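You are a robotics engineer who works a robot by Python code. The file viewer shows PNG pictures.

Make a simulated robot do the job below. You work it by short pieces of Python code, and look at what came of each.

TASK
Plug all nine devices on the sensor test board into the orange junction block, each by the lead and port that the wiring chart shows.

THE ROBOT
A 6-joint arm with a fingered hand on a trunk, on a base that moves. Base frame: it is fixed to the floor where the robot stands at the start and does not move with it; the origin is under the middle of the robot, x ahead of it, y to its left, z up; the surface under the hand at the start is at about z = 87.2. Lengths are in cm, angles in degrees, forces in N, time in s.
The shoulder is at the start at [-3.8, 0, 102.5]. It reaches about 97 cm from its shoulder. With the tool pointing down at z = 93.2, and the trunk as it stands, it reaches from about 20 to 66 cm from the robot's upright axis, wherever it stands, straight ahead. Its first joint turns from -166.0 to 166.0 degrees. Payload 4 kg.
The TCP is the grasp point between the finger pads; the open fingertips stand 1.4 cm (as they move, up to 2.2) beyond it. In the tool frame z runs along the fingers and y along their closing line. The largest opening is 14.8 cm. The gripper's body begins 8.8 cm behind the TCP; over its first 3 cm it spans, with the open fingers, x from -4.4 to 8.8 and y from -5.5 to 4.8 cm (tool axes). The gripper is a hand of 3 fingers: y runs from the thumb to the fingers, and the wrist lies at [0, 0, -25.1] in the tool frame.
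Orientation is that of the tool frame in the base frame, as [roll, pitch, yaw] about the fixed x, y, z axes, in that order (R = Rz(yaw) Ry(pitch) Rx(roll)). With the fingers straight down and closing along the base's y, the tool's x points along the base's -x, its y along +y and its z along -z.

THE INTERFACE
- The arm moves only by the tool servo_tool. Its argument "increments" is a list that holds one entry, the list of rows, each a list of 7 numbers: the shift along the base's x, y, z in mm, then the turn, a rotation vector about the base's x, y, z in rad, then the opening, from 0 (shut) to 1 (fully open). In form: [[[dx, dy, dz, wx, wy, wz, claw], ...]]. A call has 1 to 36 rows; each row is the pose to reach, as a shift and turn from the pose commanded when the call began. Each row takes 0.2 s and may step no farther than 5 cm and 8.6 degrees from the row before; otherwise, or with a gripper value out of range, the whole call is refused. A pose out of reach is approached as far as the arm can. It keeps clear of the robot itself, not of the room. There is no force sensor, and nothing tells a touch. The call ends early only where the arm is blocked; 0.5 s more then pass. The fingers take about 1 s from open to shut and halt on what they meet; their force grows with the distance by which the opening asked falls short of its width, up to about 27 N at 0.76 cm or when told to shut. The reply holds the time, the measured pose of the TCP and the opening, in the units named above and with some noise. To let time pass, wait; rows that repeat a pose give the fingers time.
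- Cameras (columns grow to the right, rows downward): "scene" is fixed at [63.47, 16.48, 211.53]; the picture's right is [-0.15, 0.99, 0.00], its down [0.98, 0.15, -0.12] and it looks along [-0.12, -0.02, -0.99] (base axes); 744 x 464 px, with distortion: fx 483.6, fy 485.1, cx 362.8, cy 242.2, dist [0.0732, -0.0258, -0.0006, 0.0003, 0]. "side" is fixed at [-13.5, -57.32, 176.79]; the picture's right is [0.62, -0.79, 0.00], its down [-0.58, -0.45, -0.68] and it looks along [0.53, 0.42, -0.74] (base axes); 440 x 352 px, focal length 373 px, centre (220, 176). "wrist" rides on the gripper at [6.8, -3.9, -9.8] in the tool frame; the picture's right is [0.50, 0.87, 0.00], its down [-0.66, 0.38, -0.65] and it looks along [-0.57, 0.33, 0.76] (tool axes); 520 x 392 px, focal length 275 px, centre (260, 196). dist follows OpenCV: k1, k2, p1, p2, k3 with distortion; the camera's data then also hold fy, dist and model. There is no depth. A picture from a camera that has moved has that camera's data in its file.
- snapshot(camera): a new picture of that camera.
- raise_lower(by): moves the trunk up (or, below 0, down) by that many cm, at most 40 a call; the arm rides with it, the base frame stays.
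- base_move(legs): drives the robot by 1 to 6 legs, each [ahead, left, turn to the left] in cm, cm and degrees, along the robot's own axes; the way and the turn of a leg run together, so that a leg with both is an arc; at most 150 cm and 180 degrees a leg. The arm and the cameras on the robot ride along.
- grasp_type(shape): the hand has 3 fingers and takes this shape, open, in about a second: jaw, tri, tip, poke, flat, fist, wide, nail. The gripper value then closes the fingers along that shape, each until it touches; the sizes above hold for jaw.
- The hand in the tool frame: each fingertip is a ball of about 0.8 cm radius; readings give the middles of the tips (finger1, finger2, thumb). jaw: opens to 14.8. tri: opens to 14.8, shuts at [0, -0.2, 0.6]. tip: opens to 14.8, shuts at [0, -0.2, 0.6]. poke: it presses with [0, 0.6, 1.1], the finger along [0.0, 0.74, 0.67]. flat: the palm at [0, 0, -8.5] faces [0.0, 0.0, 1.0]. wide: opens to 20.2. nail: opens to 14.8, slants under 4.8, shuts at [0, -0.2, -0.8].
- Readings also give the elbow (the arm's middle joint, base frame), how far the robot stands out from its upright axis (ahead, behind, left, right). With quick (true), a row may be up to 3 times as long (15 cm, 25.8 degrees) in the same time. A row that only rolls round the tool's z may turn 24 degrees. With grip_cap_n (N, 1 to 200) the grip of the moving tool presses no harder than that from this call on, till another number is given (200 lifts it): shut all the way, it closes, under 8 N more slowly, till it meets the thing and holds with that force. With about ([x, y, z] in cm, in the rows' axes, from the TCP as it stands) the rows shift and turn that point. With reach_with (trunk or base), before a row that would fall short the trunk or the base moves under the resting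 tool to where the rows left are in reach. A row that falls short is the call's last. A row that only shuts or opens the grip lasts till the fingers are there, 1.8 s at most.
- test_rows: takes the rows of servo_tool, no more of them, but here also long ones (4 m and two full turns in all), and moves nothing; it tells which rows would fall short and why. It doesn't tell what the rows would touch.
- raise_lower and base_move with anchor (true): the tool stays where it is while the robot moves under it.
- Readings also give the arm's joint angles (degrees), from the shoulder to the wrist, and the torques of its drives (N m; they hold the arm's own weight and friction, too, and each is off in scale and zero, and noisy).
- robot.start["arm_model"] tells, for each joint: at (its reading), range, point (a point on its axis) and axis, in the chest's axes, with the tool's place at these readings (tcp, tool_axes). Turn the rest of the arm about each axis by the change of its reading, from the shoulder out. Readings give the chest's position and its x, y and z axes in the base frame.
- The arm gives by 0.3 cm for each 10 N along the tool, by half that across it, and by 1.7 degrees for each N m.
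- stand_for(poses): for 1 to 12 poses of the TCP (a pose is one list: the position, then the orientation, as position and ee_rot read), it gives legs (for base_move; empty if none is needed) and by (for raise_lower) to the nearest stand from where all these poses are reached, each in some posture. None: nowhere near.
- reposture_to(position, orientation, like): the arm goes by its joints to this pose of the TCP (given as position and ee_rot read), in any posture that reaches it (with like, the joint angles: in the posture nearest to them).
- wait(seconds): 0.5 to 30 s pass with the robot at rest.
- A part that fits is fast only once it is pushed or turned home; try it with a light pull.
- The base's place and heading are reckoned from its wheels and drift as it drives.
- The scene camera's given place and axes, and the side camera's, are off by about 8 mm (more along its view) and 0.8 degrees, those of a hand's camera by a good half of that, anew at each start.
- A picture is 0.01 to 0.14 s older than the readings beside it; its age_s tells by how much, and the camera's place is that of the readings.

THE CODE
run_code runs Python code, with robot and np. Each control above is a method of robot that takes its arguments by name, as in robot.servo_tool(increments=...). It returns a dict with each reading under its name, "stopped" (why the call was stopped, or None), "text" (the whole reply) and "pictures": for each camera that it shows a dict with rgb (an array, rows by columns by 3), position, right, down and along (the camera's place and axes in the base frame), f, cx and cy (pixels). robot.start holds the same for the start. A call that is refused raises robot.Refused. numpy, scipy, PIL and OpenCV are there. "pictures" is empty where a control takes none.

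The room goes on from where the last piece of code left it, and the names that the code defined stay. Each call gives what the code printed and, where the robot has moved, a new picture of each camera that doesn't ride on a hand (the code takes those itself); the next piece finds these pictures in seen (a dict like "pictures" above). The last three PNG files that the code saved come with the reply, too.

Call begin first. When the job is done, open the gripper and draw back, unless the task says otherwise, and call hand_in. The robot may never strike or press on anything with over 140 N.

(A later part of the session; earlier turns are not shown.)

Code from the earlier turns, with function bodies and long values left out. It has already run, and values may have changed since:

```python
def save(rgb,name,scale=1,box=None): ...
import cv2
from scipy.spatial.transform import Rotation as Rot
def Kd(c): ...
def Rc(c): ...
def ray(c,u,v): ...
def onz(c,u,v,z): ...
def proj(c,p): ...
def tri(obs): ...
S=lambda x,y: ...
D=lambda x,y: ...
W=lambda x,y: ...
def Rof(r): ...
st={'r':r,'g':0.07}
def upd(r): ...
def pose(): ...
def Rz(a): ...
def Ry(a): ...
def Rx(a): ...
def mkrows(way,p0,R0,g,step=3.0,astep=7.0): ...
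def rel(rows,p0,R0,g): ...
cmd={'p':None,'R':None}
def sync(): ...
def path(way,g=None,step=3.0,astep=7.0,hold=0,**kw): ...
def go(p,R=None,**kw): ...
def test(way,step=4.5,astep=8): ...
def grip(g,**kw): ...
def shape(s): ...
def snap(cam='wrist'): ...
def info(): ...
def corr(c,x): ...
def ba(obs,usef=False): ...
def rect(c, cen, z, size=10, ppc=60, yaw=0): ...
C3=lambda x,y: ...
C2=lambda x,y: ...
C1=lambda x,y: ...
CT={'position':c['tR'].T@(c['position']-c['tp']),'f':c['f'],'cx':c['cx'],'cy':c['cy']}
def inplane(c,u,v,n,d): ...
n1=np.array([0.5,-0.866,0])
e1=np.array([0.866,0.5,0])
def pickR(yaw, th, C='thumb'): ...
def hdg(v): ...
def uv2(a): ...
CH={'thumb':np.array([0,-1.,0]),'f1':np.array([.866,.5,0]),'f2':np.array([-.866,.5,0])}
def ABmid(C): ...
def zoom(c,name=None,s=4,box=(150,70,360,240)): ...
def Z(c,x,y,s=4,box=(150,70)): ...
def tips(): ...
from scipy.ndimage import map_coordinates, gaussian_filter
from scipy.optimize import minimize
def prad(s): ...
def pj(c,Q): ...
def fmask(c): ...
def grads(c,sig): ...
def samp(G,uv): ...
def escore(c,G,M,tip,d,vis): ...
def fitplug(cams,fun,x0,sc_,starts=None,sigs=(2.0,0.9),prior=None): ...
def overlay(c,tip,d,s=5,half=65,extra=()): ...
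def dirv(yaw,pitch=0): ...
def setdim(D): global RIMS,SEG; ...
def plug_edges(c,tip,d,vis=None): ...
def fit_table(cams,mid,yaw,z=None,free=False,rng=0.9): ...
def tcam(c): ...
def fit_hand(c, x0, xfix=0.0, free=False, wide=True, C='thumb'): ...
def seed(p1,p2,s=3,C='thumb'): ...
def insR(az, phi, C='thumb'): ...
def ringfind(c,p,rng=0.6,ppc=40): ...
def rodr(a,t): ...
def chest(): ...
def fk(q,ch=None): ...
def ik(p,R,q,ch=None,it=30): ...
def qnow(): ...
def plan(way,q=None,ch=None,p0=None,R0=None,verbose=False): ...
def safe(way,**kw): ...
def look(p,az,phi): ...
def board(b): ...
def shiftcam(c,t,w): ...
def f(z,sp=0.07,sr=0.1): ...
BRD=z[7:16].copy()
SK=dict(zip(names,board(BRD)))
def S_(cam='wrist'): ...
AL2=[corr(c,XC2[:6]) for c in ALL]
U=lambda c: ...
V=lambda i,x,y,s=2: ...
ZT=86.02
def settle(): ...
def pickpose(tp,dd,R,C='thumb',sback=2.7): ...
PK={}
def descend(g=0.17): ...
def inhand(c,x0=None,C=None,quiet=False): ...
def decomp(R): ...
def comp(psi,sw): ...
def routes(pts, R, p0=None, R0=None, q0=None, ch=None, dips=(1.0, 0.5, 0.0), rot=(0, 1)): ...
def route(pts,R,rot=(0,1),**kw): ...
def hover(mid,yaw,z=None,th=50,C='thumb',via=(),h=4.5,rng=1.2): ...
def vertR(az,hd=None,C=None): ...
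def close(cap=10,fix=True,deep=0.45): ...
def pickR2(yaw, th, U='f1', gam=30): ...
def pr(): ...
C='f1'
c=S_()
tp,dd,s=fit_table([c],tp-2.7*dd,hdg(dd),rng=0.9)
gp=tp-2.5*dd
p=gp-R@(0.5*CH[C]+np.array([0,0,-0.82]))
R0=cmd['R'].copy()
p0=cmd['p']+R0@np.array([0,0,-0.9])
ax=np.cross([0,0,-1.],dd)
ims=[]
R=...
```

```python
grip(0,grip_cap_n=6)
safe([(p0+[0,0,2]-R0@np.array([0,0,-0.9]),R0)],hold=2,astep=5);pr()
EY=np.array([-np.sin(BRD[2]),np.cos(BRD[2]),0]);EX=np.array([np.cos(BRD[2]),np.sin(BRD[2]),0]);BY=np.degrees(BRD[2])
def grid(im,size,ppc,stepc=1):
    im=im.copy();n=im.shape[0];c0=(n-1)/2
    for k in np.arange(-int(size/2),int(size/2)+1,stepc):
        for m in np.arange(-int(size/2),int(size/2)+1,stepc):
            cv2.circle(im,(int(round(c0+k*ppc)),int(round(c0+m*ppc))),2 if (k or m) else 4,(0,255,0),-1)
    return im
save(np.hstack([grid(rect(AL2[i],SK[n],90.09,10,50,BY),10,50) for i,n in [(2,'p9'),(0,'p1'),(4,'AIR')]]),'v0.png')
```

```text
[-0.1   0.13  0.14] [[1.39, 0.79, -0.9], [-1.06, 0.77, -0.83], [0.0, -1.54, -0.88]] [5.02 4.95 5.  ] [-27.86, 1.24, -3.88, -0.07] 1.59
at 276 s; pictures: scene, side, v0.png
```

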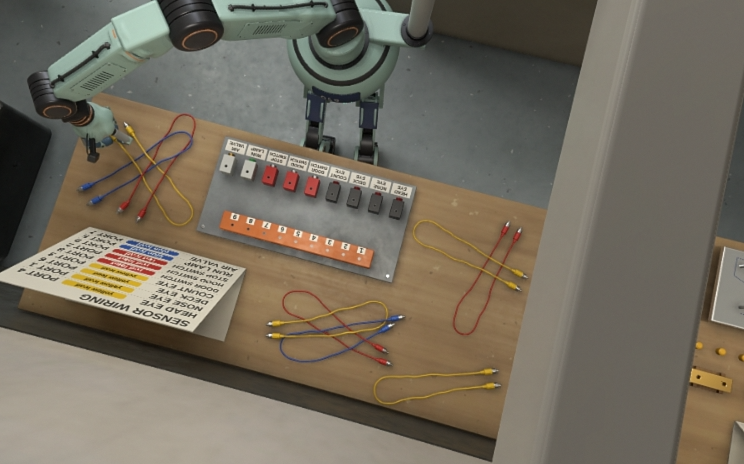

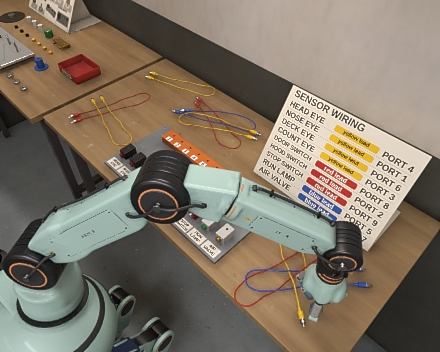

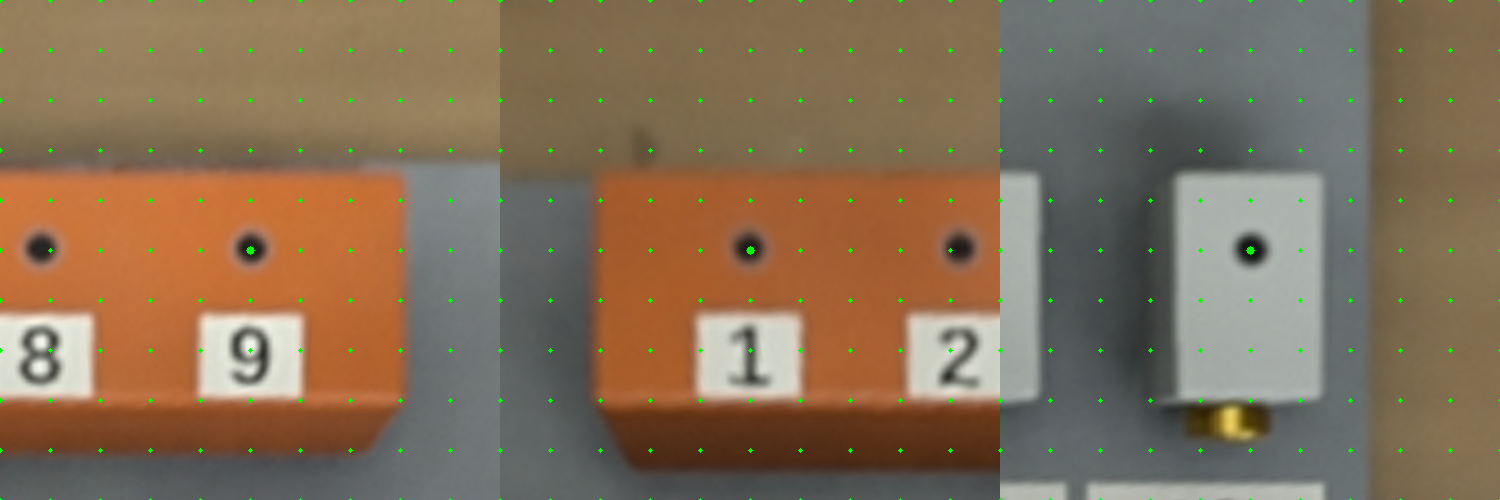

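```python
def hfit(c,cen,d,ft=None,wide=False,rc=1.35,wp=0.25,use=(0,1,2)):
    k=tcam(c);ft=np.array(st['r']['fingertips']) if ft is None else ft
    d=np.array(d,float);d/=np.linalg.norm(d);e1=np.cross(d,[0.3,0.2,1.]) if abs(d[2])<0.8 else np.cross(d,[1.,0,0]);e1/=np.linalg.norm(e1);e2=np.cross(d,e1)
    def fun(x):
        dd=d+e1*x[3]/3+e2*x[4]/3;dd/=np.linalg.norm(dd);return x[:3]+2.4*dd,dd
    def dist(x):
        tp,dd=fun(x);v=ft-tp;s=-(v@dd);rr=np.linalg.norm(v+s[:,None]*dd,axis=1)
        ex=np.maximum(0,np.maximum(0.88-s,s-3.61))
        return np.hypot(rr-0.65,ex)+0.65,s
    prior=lambda x:wp*np.sum((dist(x)[0][list(use)]-rc)**2)
    starts=None
    if wide:
        rg=np.random.default_rng(0);starts=[np.zeros(5)]+[np.r_[rg.normal(0,0.15,3)+d*rg.normal(0,0.45),rg.normal(0,0.6,2)] for i in range(400)]
    x,s=fitplug([k],fun,np.r_[cen,0,0],[0.12]*5,starts,sigs=(1.6,1.0,0.8),prior=prior)
    tp,dd=fun(x);di,ss=dist(x)
    PK.update(htp=tp,hd=dd,hs=s+prior(x))
    print('hfit tip',tp,'dir',dd,'phi %.1f'%np.degrees(np.arccos(dd[2])),'score %.2f'%PK['hs'],'dist',di,'s',ss)
    return overlay(k,tp,dd,s=4,half=60)
def refit(c,**kw): return hfit(c,PK['htp']-2.4*PK['hd'],PK['hd'],**kw)
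c=S_();i1=hfit(c,[0.3,0.15,-0.85],[-0.5,0.866,0],wide=True)
save(i1,'v0.png')
```

```text
hfit tip [-0.69  2.56 -0.93] dir [-0.38  0.92 -0.09] phi 95.1 score 0.70 dist [1.25 1.04 1.2 ] s [2.43 1.51 4.04]
at 276 s; pictures: v0.png
```

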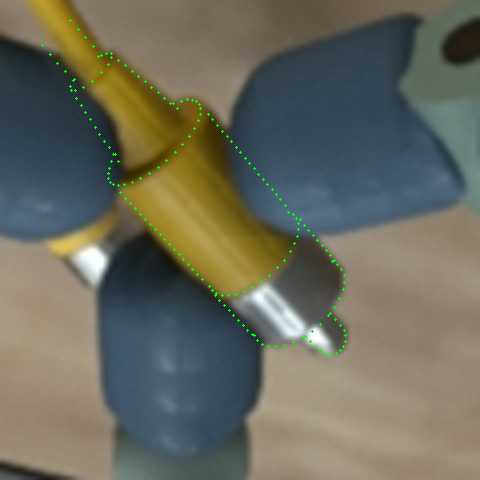

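```python
K9=SK['p9']-3.1*EX-3.1*EY
def cornerpose(K,ah,off=0.95,C='f1'):
    # rear heading ah; lone finger C on the right of it
    R=pickR(ah-90,0,C);a=uv2(ah);l=uv2(ah+90)
    apex=a*off-l*off*np.tan(np.radians(30))
    return K-apex,R
pK,RK=cornerpose(K9,BY+60)
zc=90.09+0.3-0.9   # TCP height at which the relief would touch
route([cmd['p']+[0,0,8],[38,-35,98],np.r_[pK[:2],96]],RK,step=2.5)
go(np.r_[pK[:2],zc+1.0],RK,hold=3,step=1.5);pr();c=S_()
i1=refit(c,rc=1.2)
save(np.hstack([i1,cv2.resize(c['rgb'],(637,480))]),'v0.png')
```

```text
[ 0.12 -0.04 -0.07] [[1.32, 0.89, -0.96], [-1.18, 0.68, -0.91], [0.0, -1.54, -0.88]] [5.36 5.31 5.28] [-23.65, 0.99, -3.19, -0.03] 1.6
hfit tip [-0.79  2.57 -1.04] dir [-0.42  0.9  -0.13] phi 97.5 score 0.63 dist [1.23 1.15 1.26] s [2.4  1.55 4.04]
at 282 s; pictures: scene, side, v0.png
```

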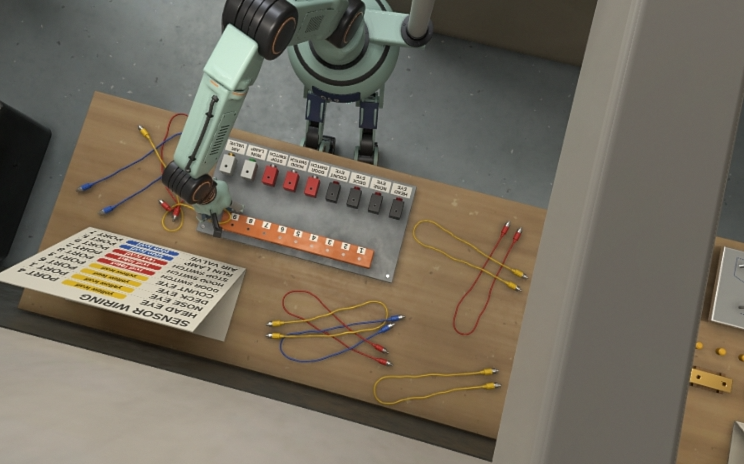

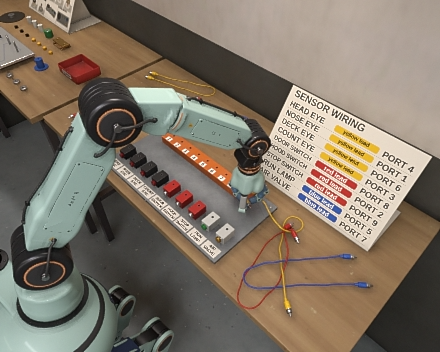

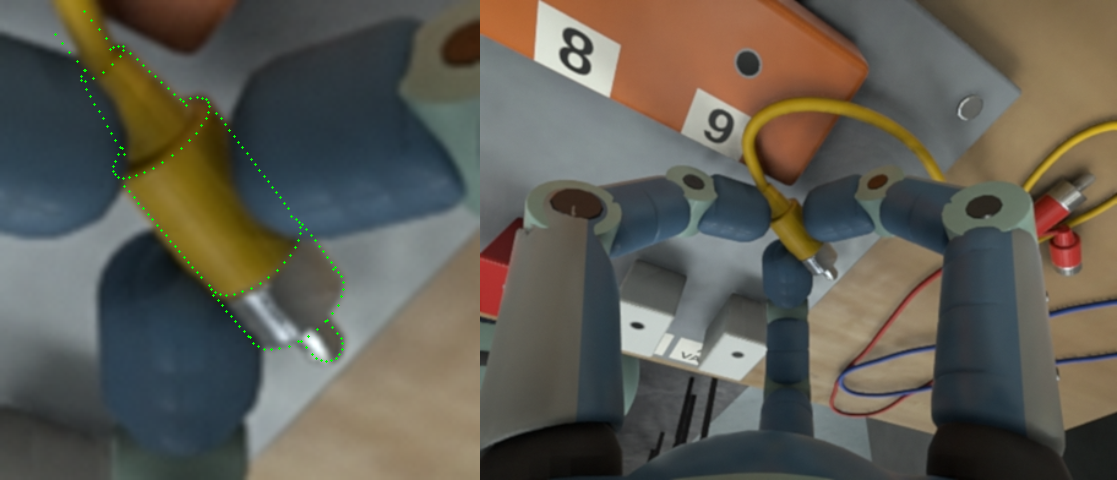

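```python
ims=[]
grip(0,grip_cap_n=4)
for zt in (89.8,89.4,89.0,88.6,88.2,87.8):
    go(np.r_[pK[:2],zt],RK,hold=2,step=0.3);pr();ims.append(S_())
    if pose()[0][2]-zt>0.35: break
while len(ims)<6: ims.append(ims[-1])
save(np.vstack([np.hstack([zoom(i,s=3,box=(170,100,330,250)) for i in ims[k:k+3]]) for k in (0,3)]),'v0.png')
```

```text
[-0.08  0.15 -0.08] [[1.3, 0.8, -0.85], [-1.18, 0.68, -0.91], [0.0, -1.54, -0.88]] [4.55 4.61 4.58] [-22.38, 1.08, -2.69, 0.02] 1.67
[-0.17  0.17  0.11] [[1.29, 0.89, -0.87], [-1.25, 0.49, -0.78], [0.0, -1.54, -0.88]] [4.36 4.26 4.37] [-21.77, 1.18, -2.8, 0.02] 1.56
[-0.12  0.13 -0.09] [[1.29, 0.89, -0.87], [-1.25, 0.49, -0.78], [0.0, -1.54, -0.88]] [3.76 3.67 3.77] [-22.3, 0.98, -3.22, -0.19] 1.51
[0.01 0.07 0.03] [[1.31, 0.81, -0.87], [-1.16, 0.46, -0.95], [0.0, -1.54, -0.88]] [3.48 3.56 3.49] [-24.3, 0.89, -3.33, 0.08] 1.51
[-0.06  0.02  0.  ] [[1.31, 0.81, -0.87], [-1.21, 0.42, -0.81], [0.0, -1.54, -0.88]] [3.05 2.99 3.06] [-23.08, 0.61, -3.06, -0.11] 1.4
[-0.07  0.04  0.02] [[1.31, 0.81, -0.87], [-1.21, 0.42, -0.81], [0.03, -1.4, -0.92]] [2.67 2.61 2.72] [-24.06, 0.86, -2.52, -0.09] 1.37
at 291 s; pictures: scene, side, v0.png
```

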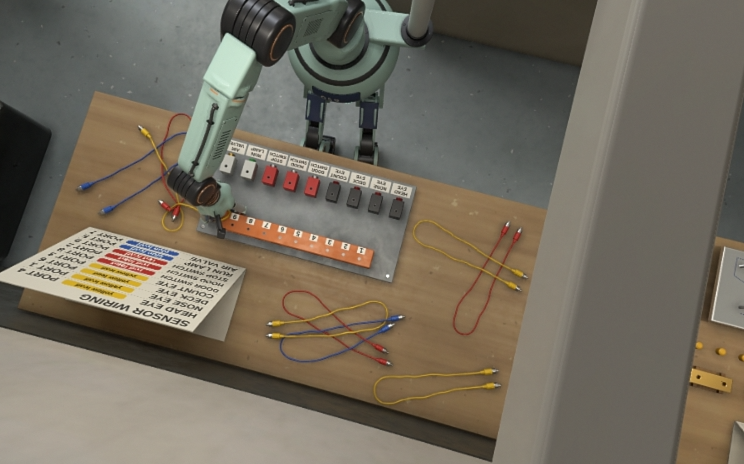

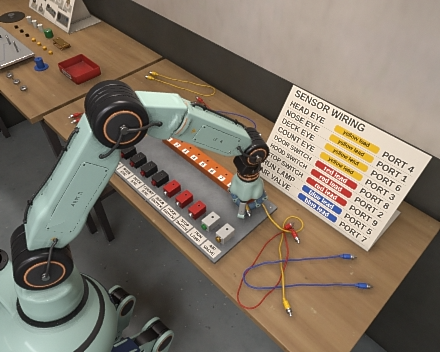

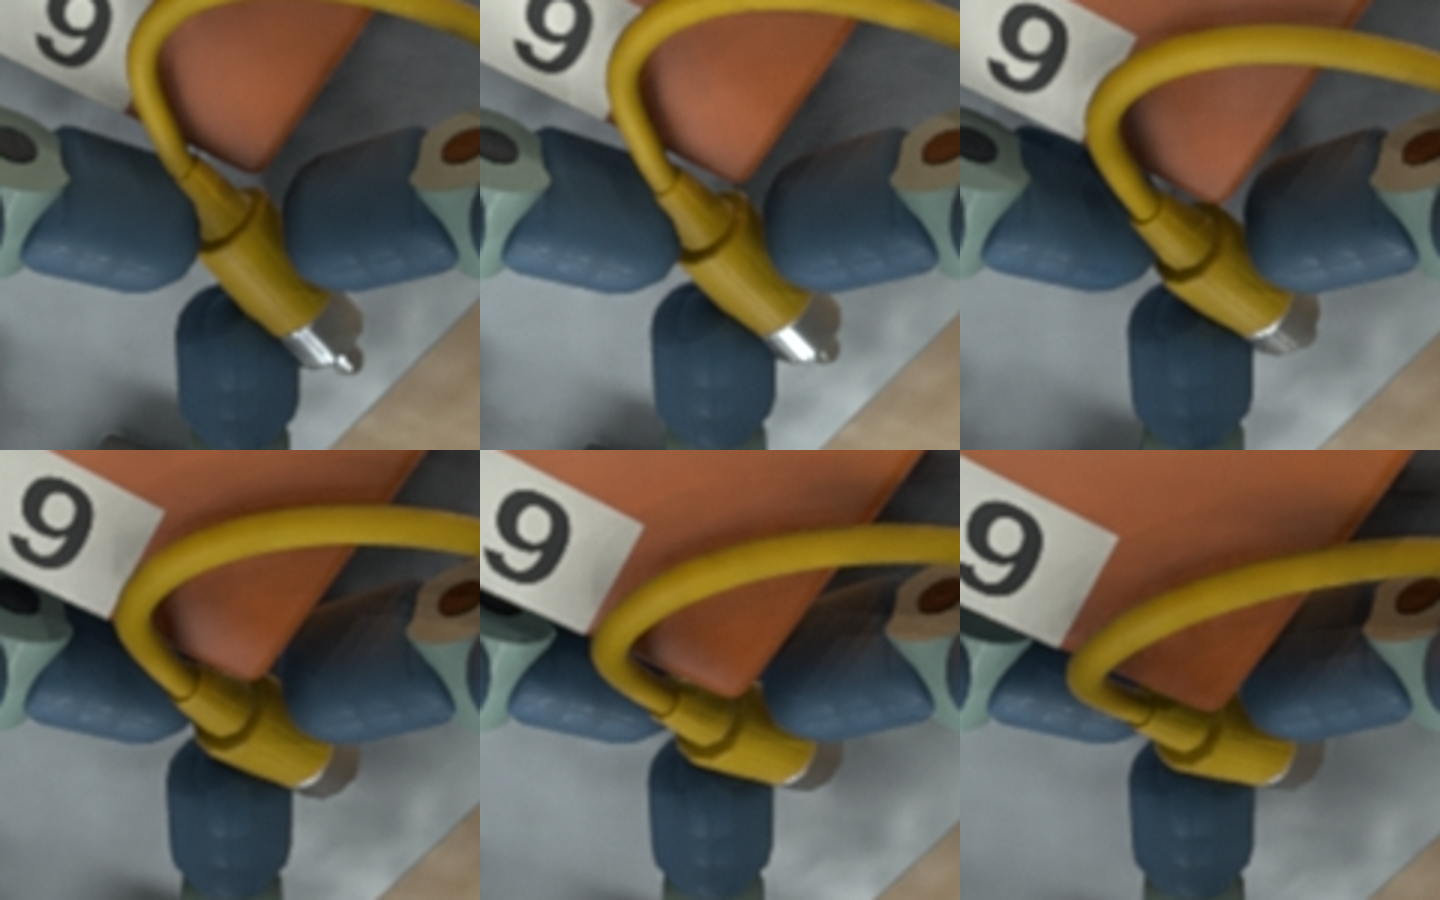

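```python
out=[]
for i in (1,2,3,4,5):
    cen=PK['htp']-2.2*PK['hd'];d=PK['hd']+[0,0,0.15]
    o=hfit(ims[i],cen-0.2*d,d,rc=1.2,wide=True)
    if i in (3,5): out.append(o)
go(np.r_[pK[:2]-0.3*uv2(BY+45)[:2],88.0],RK,step=0.3)
go(np.r_[pK[:2]-0.3*uv2(BY+45)[:2],92],RK,step=1,hold=2);pr();c=S_();out.append(refit(c,rc=1.2,wide=True))
grip(0,grip_cap_n=15);upd(robot.wait(seconds=3));pr();c=S_();out.append(refit(c,rc=1.2,wide=True))
save(np.hstack(out),'v0.png')
```

```text
hfit tip [-0.87  2.56 -0.44] dir [-0.43  0.9   0.09] phi 84.7 score 0.69 dist [1.24 1.23 1.1 ] s [2.54 1.81 3.99]
hfit tip [-0.95  2.55  0.03] dir [-0.42  0.86  0.27] phi 74.1 score 0.70 dist [1.28 1.21 1.18] s [2.71 1.96 4.09]
hfit tip [-0.9   1.71  0.35] dir [-0.49  0.65  0.58] phi 54.5 score 0.59 dist [1.25 1.11 1.34] s [2.38 1.36 3.22]
hfit tip [-0.79  1.6   0.33] dir [-0.46  0.58  0.67] phi 47.9 score 0.54 dist [1.21 1.14 1.57] s [2.23 1.25 2.96]
hfit tip [-1.16  1.88  0.84] dir [-0.46  0.55  0.7 ] phi 45.9 score 0.54 dist [1.29 1.06 1.56] s [2.92 1.93 3.58]
[-0.05 -0.03  0.14] [[1.31, 0.87, -0.83], [-1.21, 0.42, -0.81], [-0.01, -1.43, -0.87]] [6.95 6.93 6.99] [-22.23, 1.47, -3.68, -0.04] 1.36
hfit tip [-0.71  1.61  0.22] dir [-0.43  0.68  0.6 ] phi 53.3 score 0.72 dist [1.33 1.12 1.36] s [1.99 1.21 3.01]
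[-0.05 -0.02  0.13] [[1.21, 0.81, -0.7], [-1.0, 0.28, -0.88], [-0.1, -1.19, -1.05]] [6.81 6.99 7.16] [-23.18, 1.21, -3.43, -0.07] 1.11
hfit tip [-0.8   1.72  0.16] dir [-0.44  0.67  0.59] phi 53.6 score 0.69 dist [1.25 0.98 1.23] s [2.01 1.5  2.98]
at 299 s; pictures: scene, side, v0.png
```

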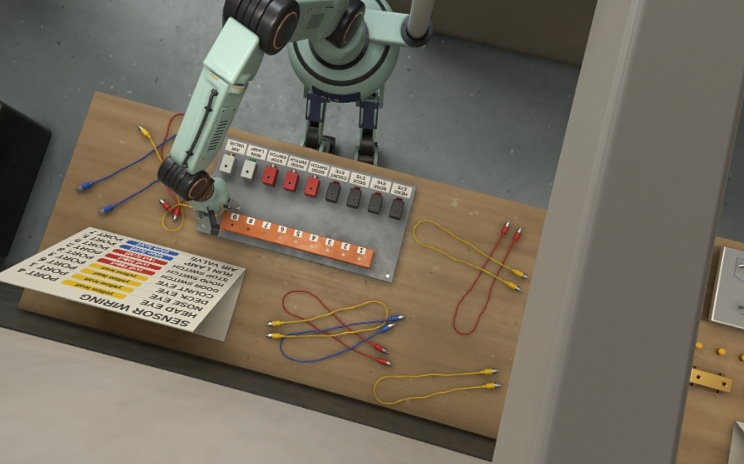

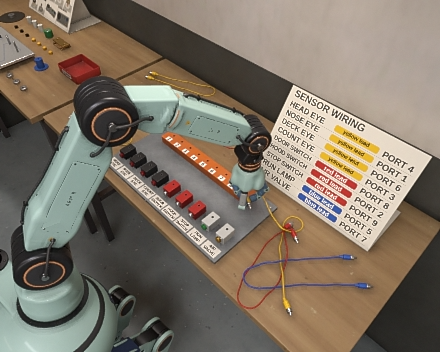

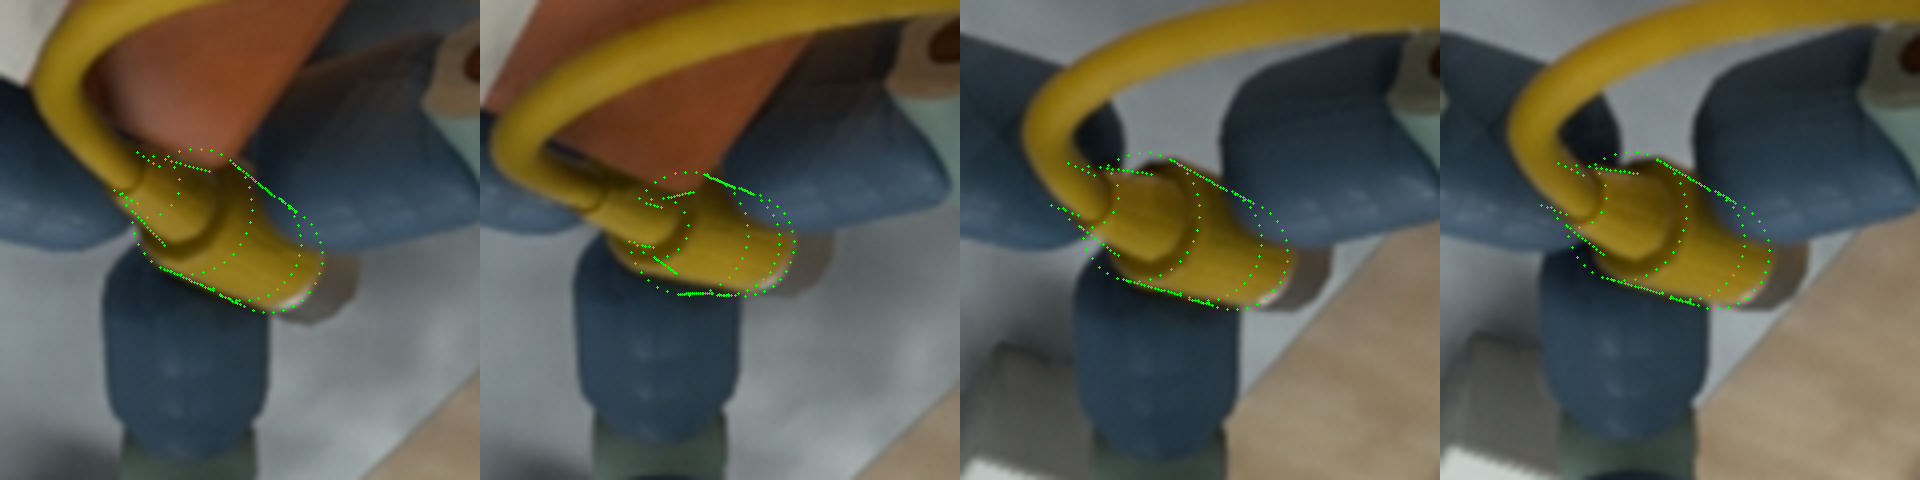

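```python
COL={'now':'yellow'}
def colmaps(c,col=None):
    col=col or COL['now']
    h=cv2.cvtColor(np.ascontiguousarray(c['rgb']),cv2.COLOR_RGB2HSV_FULL).astype(float);H=h[...,0]*360/256;Sa=h[...,1]/255
    h0,w,s0={'yellow':(47,11,0.68),'red':(2,11,0.55),'blue':(224,9,0.55)}[col]
    dh=np.abs((H-h0+180)%360-180)
    m=np.clip((w+2-dh)/4,0,1)*np.clip((Sa-s0+0.06)/0.12,0,1)
    metal=np.clip((0.42-Sa)/0.15,0,1)
    return m,metal
RS=np.array([(s,r,k) for s,r,k in [(0.3,.2,0),(0.6,.2,0),(1.0,.655,0),(1.3,.655,0),(1.62,.655,0),(1.95,.635,1),(2.3,.635,1),(2.7,.635,1),(3.1,.635,1),(3.45,.635,1),(3.85,.4,1),(4.15,.35,1),(4.45,.3,1)]])
RA=np.radians([-50,-25,0,25,50])
def plug_region(c,tip,d,vis=None):
    a=-d;v=c['position']-(tip+2*a);m=v-(v@a)*a;m/=np.linalg.norm(m);n=np.cross(a,m)
    Pq=(tip+RS[:,0,None,None]*a+RS[:,1,None,None]*(np.cos(RA)[:,None]*m+np.sin(RA)[:,None]*n)).reshape(-1,3)
    if vis is None:
        dv=c['position']-Pq;dv/=np.linalg.norm(dv,axis=1)[:,None]
        Q=Pq[:,None]+dv[:,None]*np.linspace(0.05,2.5,40)[None,:,None]-tip
        s=Q@a;rr=np.linalg.norm(Q-s[...,None]*a,axis=-1);vis=~(rr<prad(s)-0.03).any(1)
    return pj(c,Pq),vis
RK_=np.repeat(RS[:,2],len(RA))>0.5
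def fitplug(cams,fun,x0,sc_,starts=None,sigs=(2.0,0.9),prior=None,wr=0.5,ntop=3):
    x=np.array(x0,float);sc_=np.array(sc_,float);FM=[fmask(c) for c in cams];CM=[colmaps(c) for c in cams]
    FM=[fm&(cm[0]<0.5) for fm,cm in zip(FM,CM)]
    for it,sig in enumerate(sigs):
        Gs=[grads(c,sig) for c in cams]
        Rg=[np.dstack([gaussian_filter(cm[0],sig*.7),gaussian_filter(np.where(fm,0.5,(1+cm[1]-2*cm[0])/2),sig*.7),fm]).astype(np.float32) for cm,fm in zip(CM,FM)]
        for r_,cm,fm in zip(Rg,CM,FM): r_[...,0]=gaussian_filter(np.where(fm,0.55,cm[0]),sig*.7)
        def prep(z):
            o=[]
            for c,fm in zip(cams,FM):
                uv,n,vis,part=plug_edges(c,*fun(z))
                ok=(uv[:,0]>1)&(uv[:,1]>1)&(uv[:,0]<fm.shape[1]-2)&(uv[:,1]<fm.shape[0]-2)
                o.append((vis,ok*(samp(fm[...,None].astype(float),uv)[:,0]<0.5)*np.where(part==4,0.4,1.0),plug_region(c,*fun(z))[1]))
            return o
        def f(z,pre):
            tp,dd=fun(z);t=0
            for c,G,r_,(vis,M,rv) in zip(cams,Gs,Rg,pre):
                g=samp(r_,plug_region(c,tp,dd,rv)[0])
                reg=0.5*g[rv&RK_,0].sum()/max(1,(rv&RK_).sum())+0.5*g[rv&~RK_,1].sum()/max(1,(rv&~RK_).sum())
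                t+=escore(c,G,M,tp,dd,vis)+wr*(reg-0.75)
            return -t/len(cams)+(prior(z) if prior else 0)
        pre=prep(x)
        cand=sorted([x+s for s in starts],key=lambda z:f(z,pre))[:ntop] if it==0 and starts is not None else [x]
        rs=[minimize(f,z,args=(prep(z),),method='Nelder-Mead',options=dict(initial_simplex=np.vstack([z,z+np.diag(sc_*(1 if it==0 else .5))]),xatol=0.004,fatol=1e-4,maxfev=300)) for z in cand]
        b=min(rs,key=lambda r:r.fun);x=b.x
    return x,-b.fun
i1=hfit(c,PK['htp']-1.6*PK['hd'],PK['hd'],rc=1.15,wide=True)
save(i1,'v0.png',1.5)
```

```text
hfit tip [-0.68  2.39  0.27] dir [-0.34  0.78  0.52] phi 58.8 score 0.81 dist [1.15 1.14 1.14] s [2.39 2.14 3.69]
at 299 s; pictures: v0.png
```

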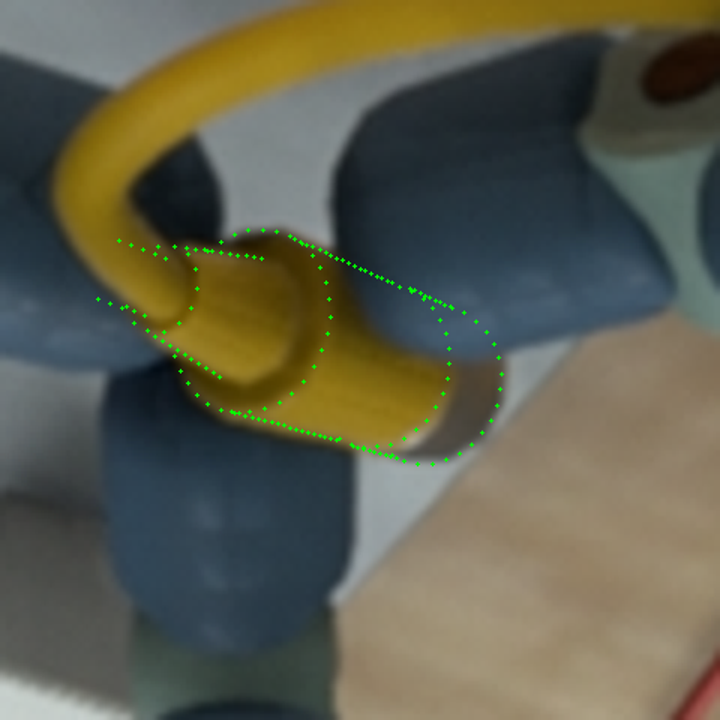

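```python
cur=(PK['htp'].copy(),PK['hd'].copy())
PK['htp'],PK['hd']=np.array([-0.87,2.56,-0.44]),np.array([-0.43,0.9,0.09])
out=[]
ft=np.array([[1.31,0.81,-0.87],[-1.21,0.42,-0.81],[0,-1.5,-0.88]])
for i in (1,2,3,4,5):
    o=refit(ims[i],ft=ft,rc=1.25,wide=True);cc=ims[i]
    Kt=cc['tR'].T@(K9-cc['tp']);v=Kt-PK['htp'];s=-(v@PK['hd']);print('  apex',Kt,'s',s,'dist',np.linalg.norm(v+s*PK['hd']))
    if i>2: out.append(o)
PK['htp'],PK['hd']=cur
save(np.hstack(out),'v0.png')
```

```text
hfit tip [-0.87  2.56 -0.43] dir [-0.42  0.9   0.09] phi 84.7 score 0.72 dist [1.25 1.23 1.2 ] s [2.54 1.82 4.07]
  apex [ 1.15 -0.4  -0.58] s 3.5399487127624685 dist 0.5967640754130478
hfit tip [-0.95  2.55  0.03] dir [-0.42  0.86  0.27] phi 74.1 score 0.75 dist [1.28 1.21 1.27] s [2.7  1.96 4.15]
  apex [ 1.09 -0.44 -1.18] s 3.7736830899841407 dist 0.5516801765306817
hfit tip [-0.89  2.54  0.33] dir [-0.36  0.84  0.4 ] phi 66.5 score 0.70 dist [1.34 1.18 1.31] s [2.73 2.13 4.21]
  apex [ 0.96 -0.48 -1.46] s 3.9263161250026535 dist 0.5616444275978519
hfit tip [-0.79  2.49  0.51] dir [-0.32  0.82  0.48] phi 61.5 score 0.65 dist [1.34 1.19 1.32] s [2.71 2.19 4.18]
  apex [ 1.02 -0.54 -1.89] s 4.203749418529784 dist 0.7287939773423252
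hfit tip [-1.01  2.02  0.92] dir [-0.4   0.59  0.7 ] phi 45.6 score 0.55 dist [1.28 1.13 1.63] s [2.9  2.07 3.74]
  apex [ 1.03 -0.52 -2.27] s 4.549344541358401 dist 0.2642399006434405
at 299 s; pictures: v0.png
```

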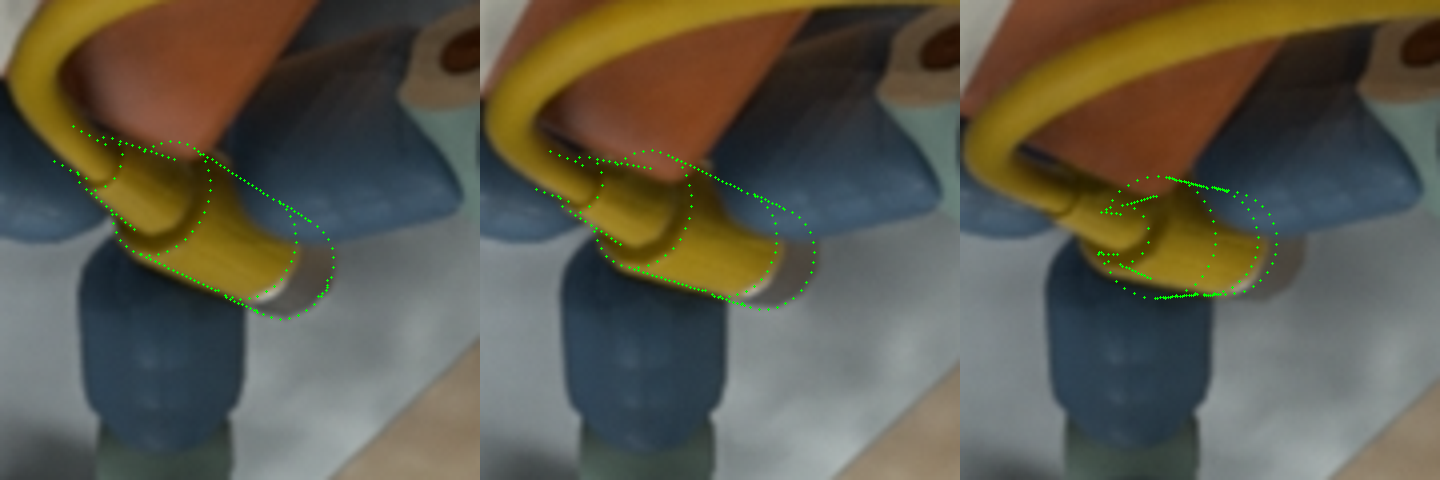

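```python
for (u,v,d) in [(323,148,0.85),(411,169,1.0)]:
    p=inplane(CT,u,v,n1,d);print('f1',p@e1,p[2])
def leanR(h,al,u):
    # tool leans by al toward world heading h, with the tool's xy direction u on the low side
    u=np.array([u[0],u[1],0.]);u/=np.linalg.norm(u);zt=np.array([0,0,1.]);hh=uv2(h);t=np.radians(al)
    zw=-hh*np.sin(t)-[0,0,np.cos(t)];uw=hh*np.cos(t)-[0,0,np.sin(t)]
    return np.array([uw,np.cross(zw,uw),zw]).T@np.array([u,np.cross(zt,u),zt])
def balls():
    ft=np.array(st['r']['fingertips']);nail=st['r']['shape']=='nail';out=[]
    for f,k in zip(ft,('f1','f2','thumb')):
        e=CH[k];r=f@e
        j1=e*(r+2.1)+[0,0,f[2]-0.5] if nail else e*(r+1.55)+[0,0,f[2]-1.6]
        j2=e*(5.2 if nail else 4.7)+[0,0,-4.2]
        out+=[(f,0.8),(j1,0.95),(j2,1.15)]
    return out
def protr(R):
    return -(R@(PK['htp']-0.2*PK['hd']))[2]+0.2-max(-(R@b)[2]+r for b,r in balls())
grip(0,grip_cap_n=4);settle();c=S_();refit(c,rc=1.25)
for ua in (90,100,113):
    print(ua,[round(protr(leanR(-97,al,uv2(ua))),2) for al in (0,15,25,35,45,55)])
```

```text
f1 3.6415807057095937 -1.2493808397426545
f1 5.637502867874217 -4.187975315985998
hfit tip [-0.75  2.5   0.46] dir [-0.33  0.8   0.5 ] phi 60.2 score 0.81 dist [1.26 1.21 1.17] s [2.59 2.18 3.94]
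90 [np.float64(0.4), np.float64(0.77), np.float64(0.83), np.float64(0.78), np.float64(0.68), np.float64(0.54)]
100 [np.float64(0.4), np.float64(0.85), np.float64(0.92), np.float64(0.82), np.float64(0.67), np.float64(0.47)]
113 [np.float64(0.4), np.float64(0.84), np.float64(0.7), np.float64(0.52), np.float64(0.3), np.float64(0.04)]
at 300 s; pictures: scene, side
```

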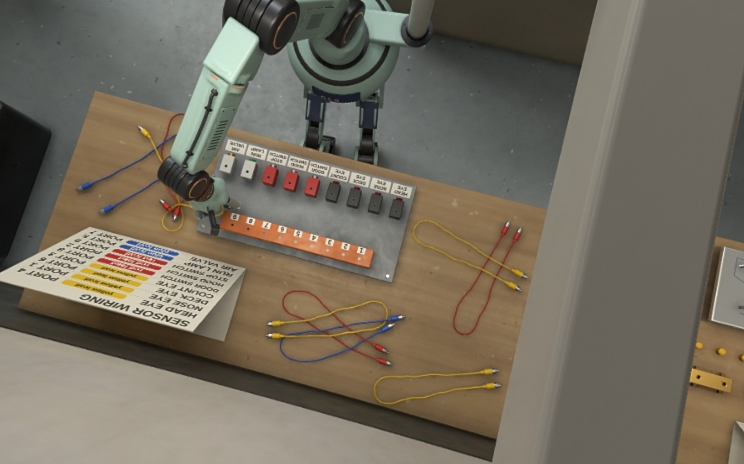

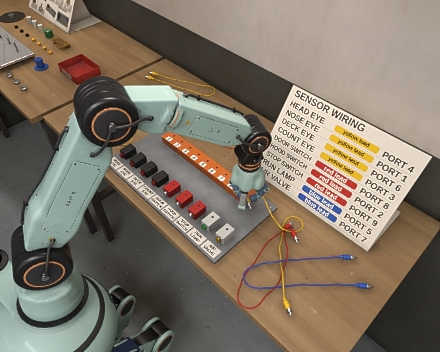

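```python
def pivotpt():
    ft=np.array(st['r']['fingertips']).mean(0);l=(PK['htp']-ft)@PK['hd'];return PK['htp']-l*PK['hd'],l
def hookpose(W,h,al,psi,depth,gap,u,piv,l):
    # W: point on the wall's top edge, h: heading from the wall into the body
    hh=uv2(h);tc=W-hh*(0.2+gap)-[0,0,depth-0.2]
    dw=hh*np.sin(np.radians(psi))-[0,0,np.cos(np.radians(psi))]
    R=leanR(h,al,u);return tc-(l-0.2)*dw-R@piv,R
W=SK['AIR']+1.5*EY-0.8*EX;h=BY-90
u=uv2(105);piv,l=pivotpt();print(piv,l)
phi=60;al=25
R=leanR(h,al,u);p=W-uv2(h)*(0.2+0.35)-[0,0,0.6-0.2]-R@(PK['htp']-0.2*PK['hd'])
route([cmd['p']+[0,0,2],p+[0,0,3]],R,step=2);go(p+[0,0,1],R,hold=2,step=1);ims=[S_()]
go(p,R,hold=2,step=0.4);pr();ims.append(S_())
for al,psi in [(25,27),(25,15),(22,3),(12,0)]:
    go(*hookpose(W,h,al,psi,0.65,0,u,piv,l),hold=2,step=0.25,astep=3);pr();ims.append(S_())
save(np.vstack([np.hstack([zoom(i,s=3,box=(170,100,330,250)) for i in ims[k:k+3]]) for k in (0,3)]),'v0.png')
```

```text
[ 0.22  0.17 -0.98] 2.902384748074291
[-0.07 -0.05  0.11] [[1.3, 0.8, -0.64], [-1.09, 0.44, -0.84], [-0.05, -1.28, -0.9]] [5.53 5.6  6.48] [-20.44, 1.16, -2.19, 0.31] 1.0
[ 0.03  0.04 -0.18] [[1.27, 0.75, -0.72], [-1.09, 0.44, -0.84], [-0.03, -1.2, -0.93]] [5.49 5.47 6.34] [-19.85, 0.45, -2.81, 0.11] 1.0
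[-0.08  0.12  0.03] [[1.27, 0.7, -0.75], [-1.11, 0.31, -0.78], [-0.03, -1.2, -0.93]] [5.95 5.88 6.75] [-20.29, 0.5, -2.39, 0.25] 0.98
[-0.04  0.19  0.08] [[1.26, 0.47, -0.82], [-1.16, 0.2, -0.8], [0.02, -1.02, -0.92]] [6.25 6.08 6.75] [-18.54, 1.14, -2.66, -0.14] 0.76
[-0.07  0.13  0.07] [[0.67, 0.42, -0.93], [-0.63, 0.31, -0.91], [0.01, -0.97, -0.95]] [6.32 6.26 6.59] [-18.1, 0.86, -2.69, 0.04] 0.37
at 311 s; pictures: scene, side, v0.png
```

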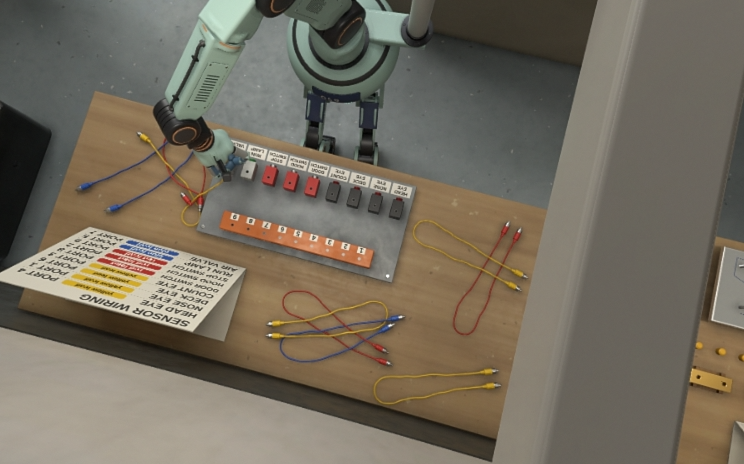

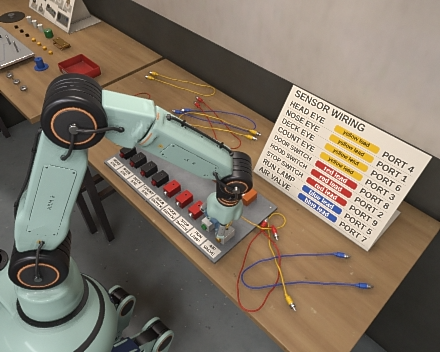

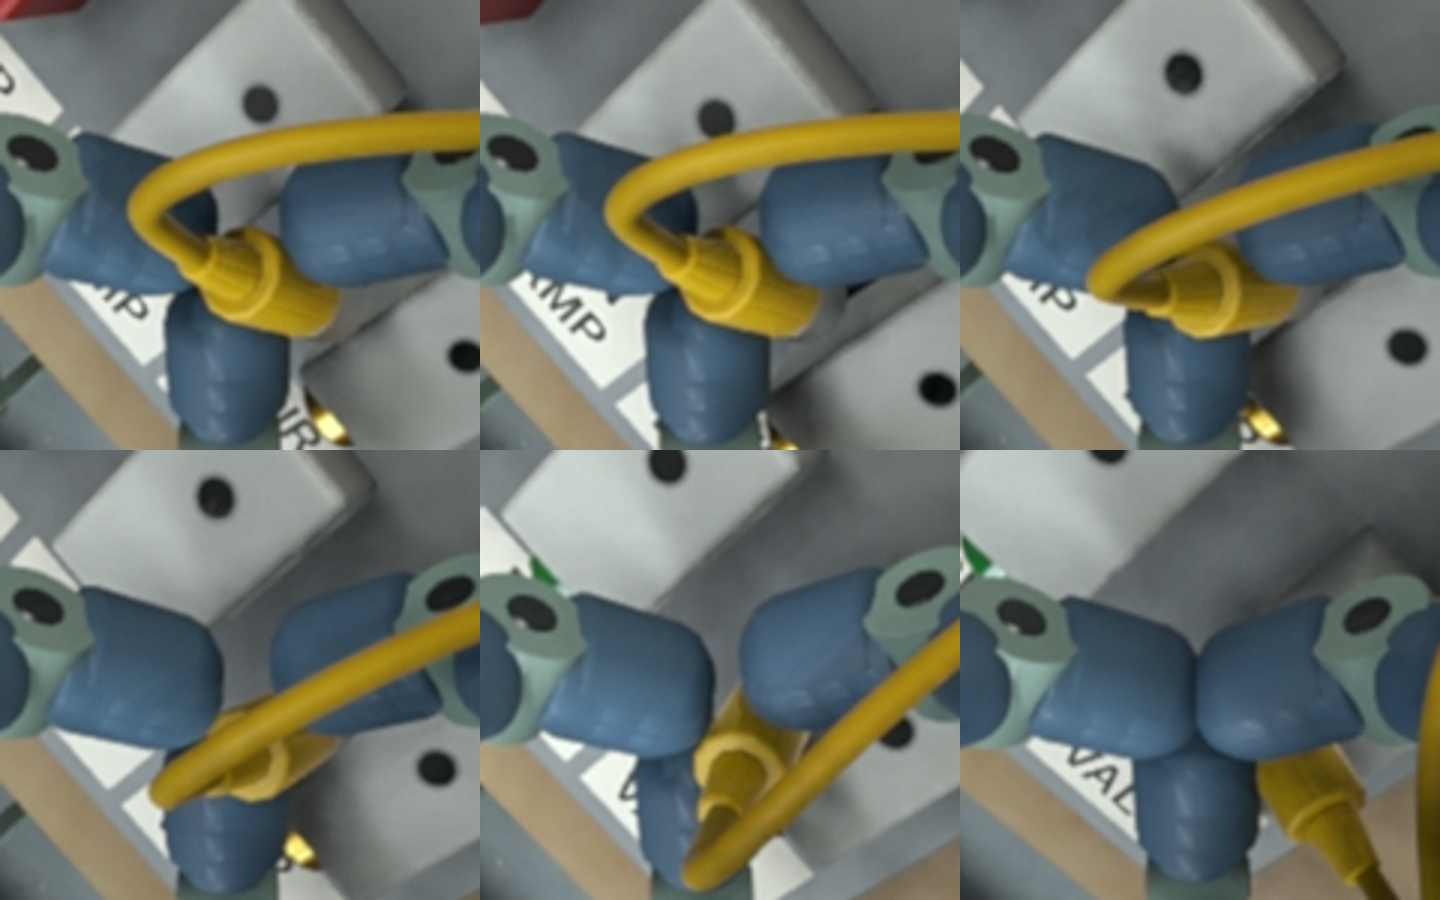

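```python
go(cmd['p']+[0,0,6],step=1.5,g=0.0)
shape('tip')
route([[36,-27,103]],pickR(-120,0));settle();a=S_()
route([[38,-36,108]],pickR(-60,0));settle();b=S_()
save(np.hstack([a['rgb'],b['rgb']]),'v0.png',1.6)
```

```text
at 326 s; pictures: scene, side, v0.png
```

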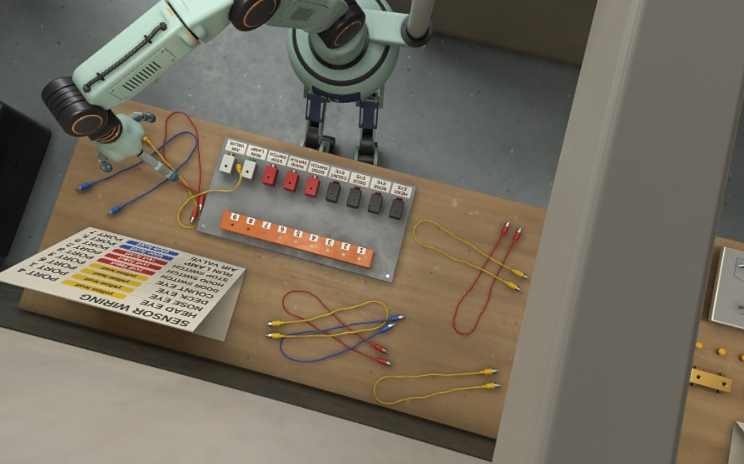

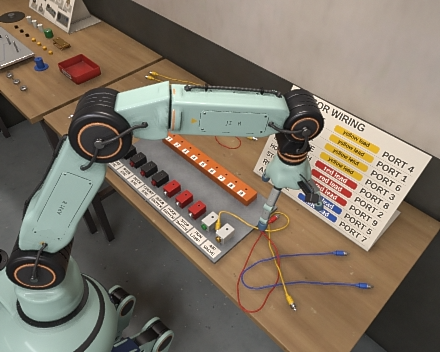

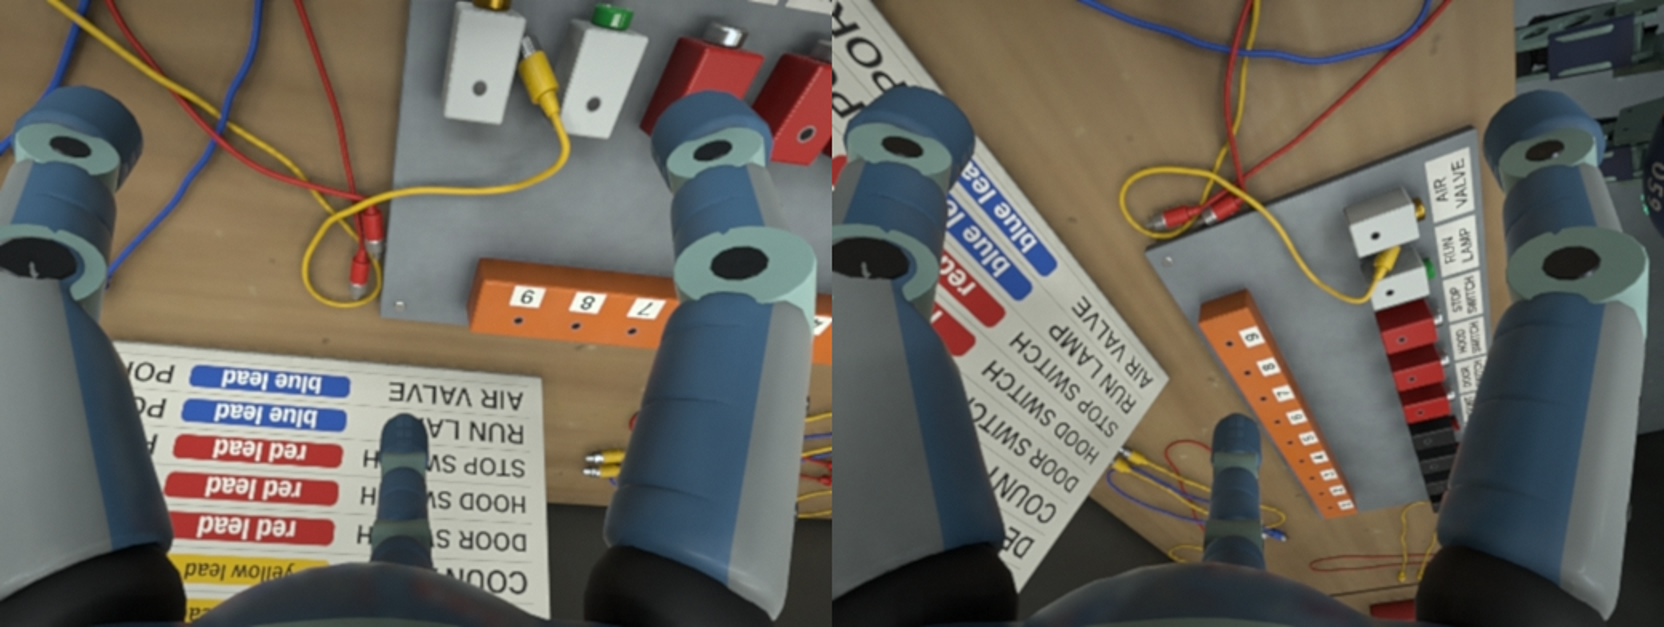

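```python
route([[37,-20,98]],pickR(-120,0),g=0.6);settle();c1=S_()
route([[36,-20,98]],pickR(150,0));settle();c2=S_()
route([[36,-20,98]],pickR(60,0));settle();c3=S_()
print(qnow())
A=lambda x,y:(a,(x+.5)/1.6-.5,(y+.5)/1.6-.5)
B=lambda x,y:(b,(x-832+.5)/1.6-.5,(y+.5)/1.6-.5)
print(tri([A(556,115),B(1375,283)]))
save(np.hstack([zoom(i,s=3,box=(160,60,360,260)) for i in (c1,c2,c3)]),'v0.png')
```

```text
[ 29.5   5.  106.8   6.1  59.2  87.9]
(array([ 35.01, -19.33,  90.15]), [array([0.16, 0.48]), array([ 0.19, -0.26])])
at 338 s; pictures: scene, side, v0.png
```

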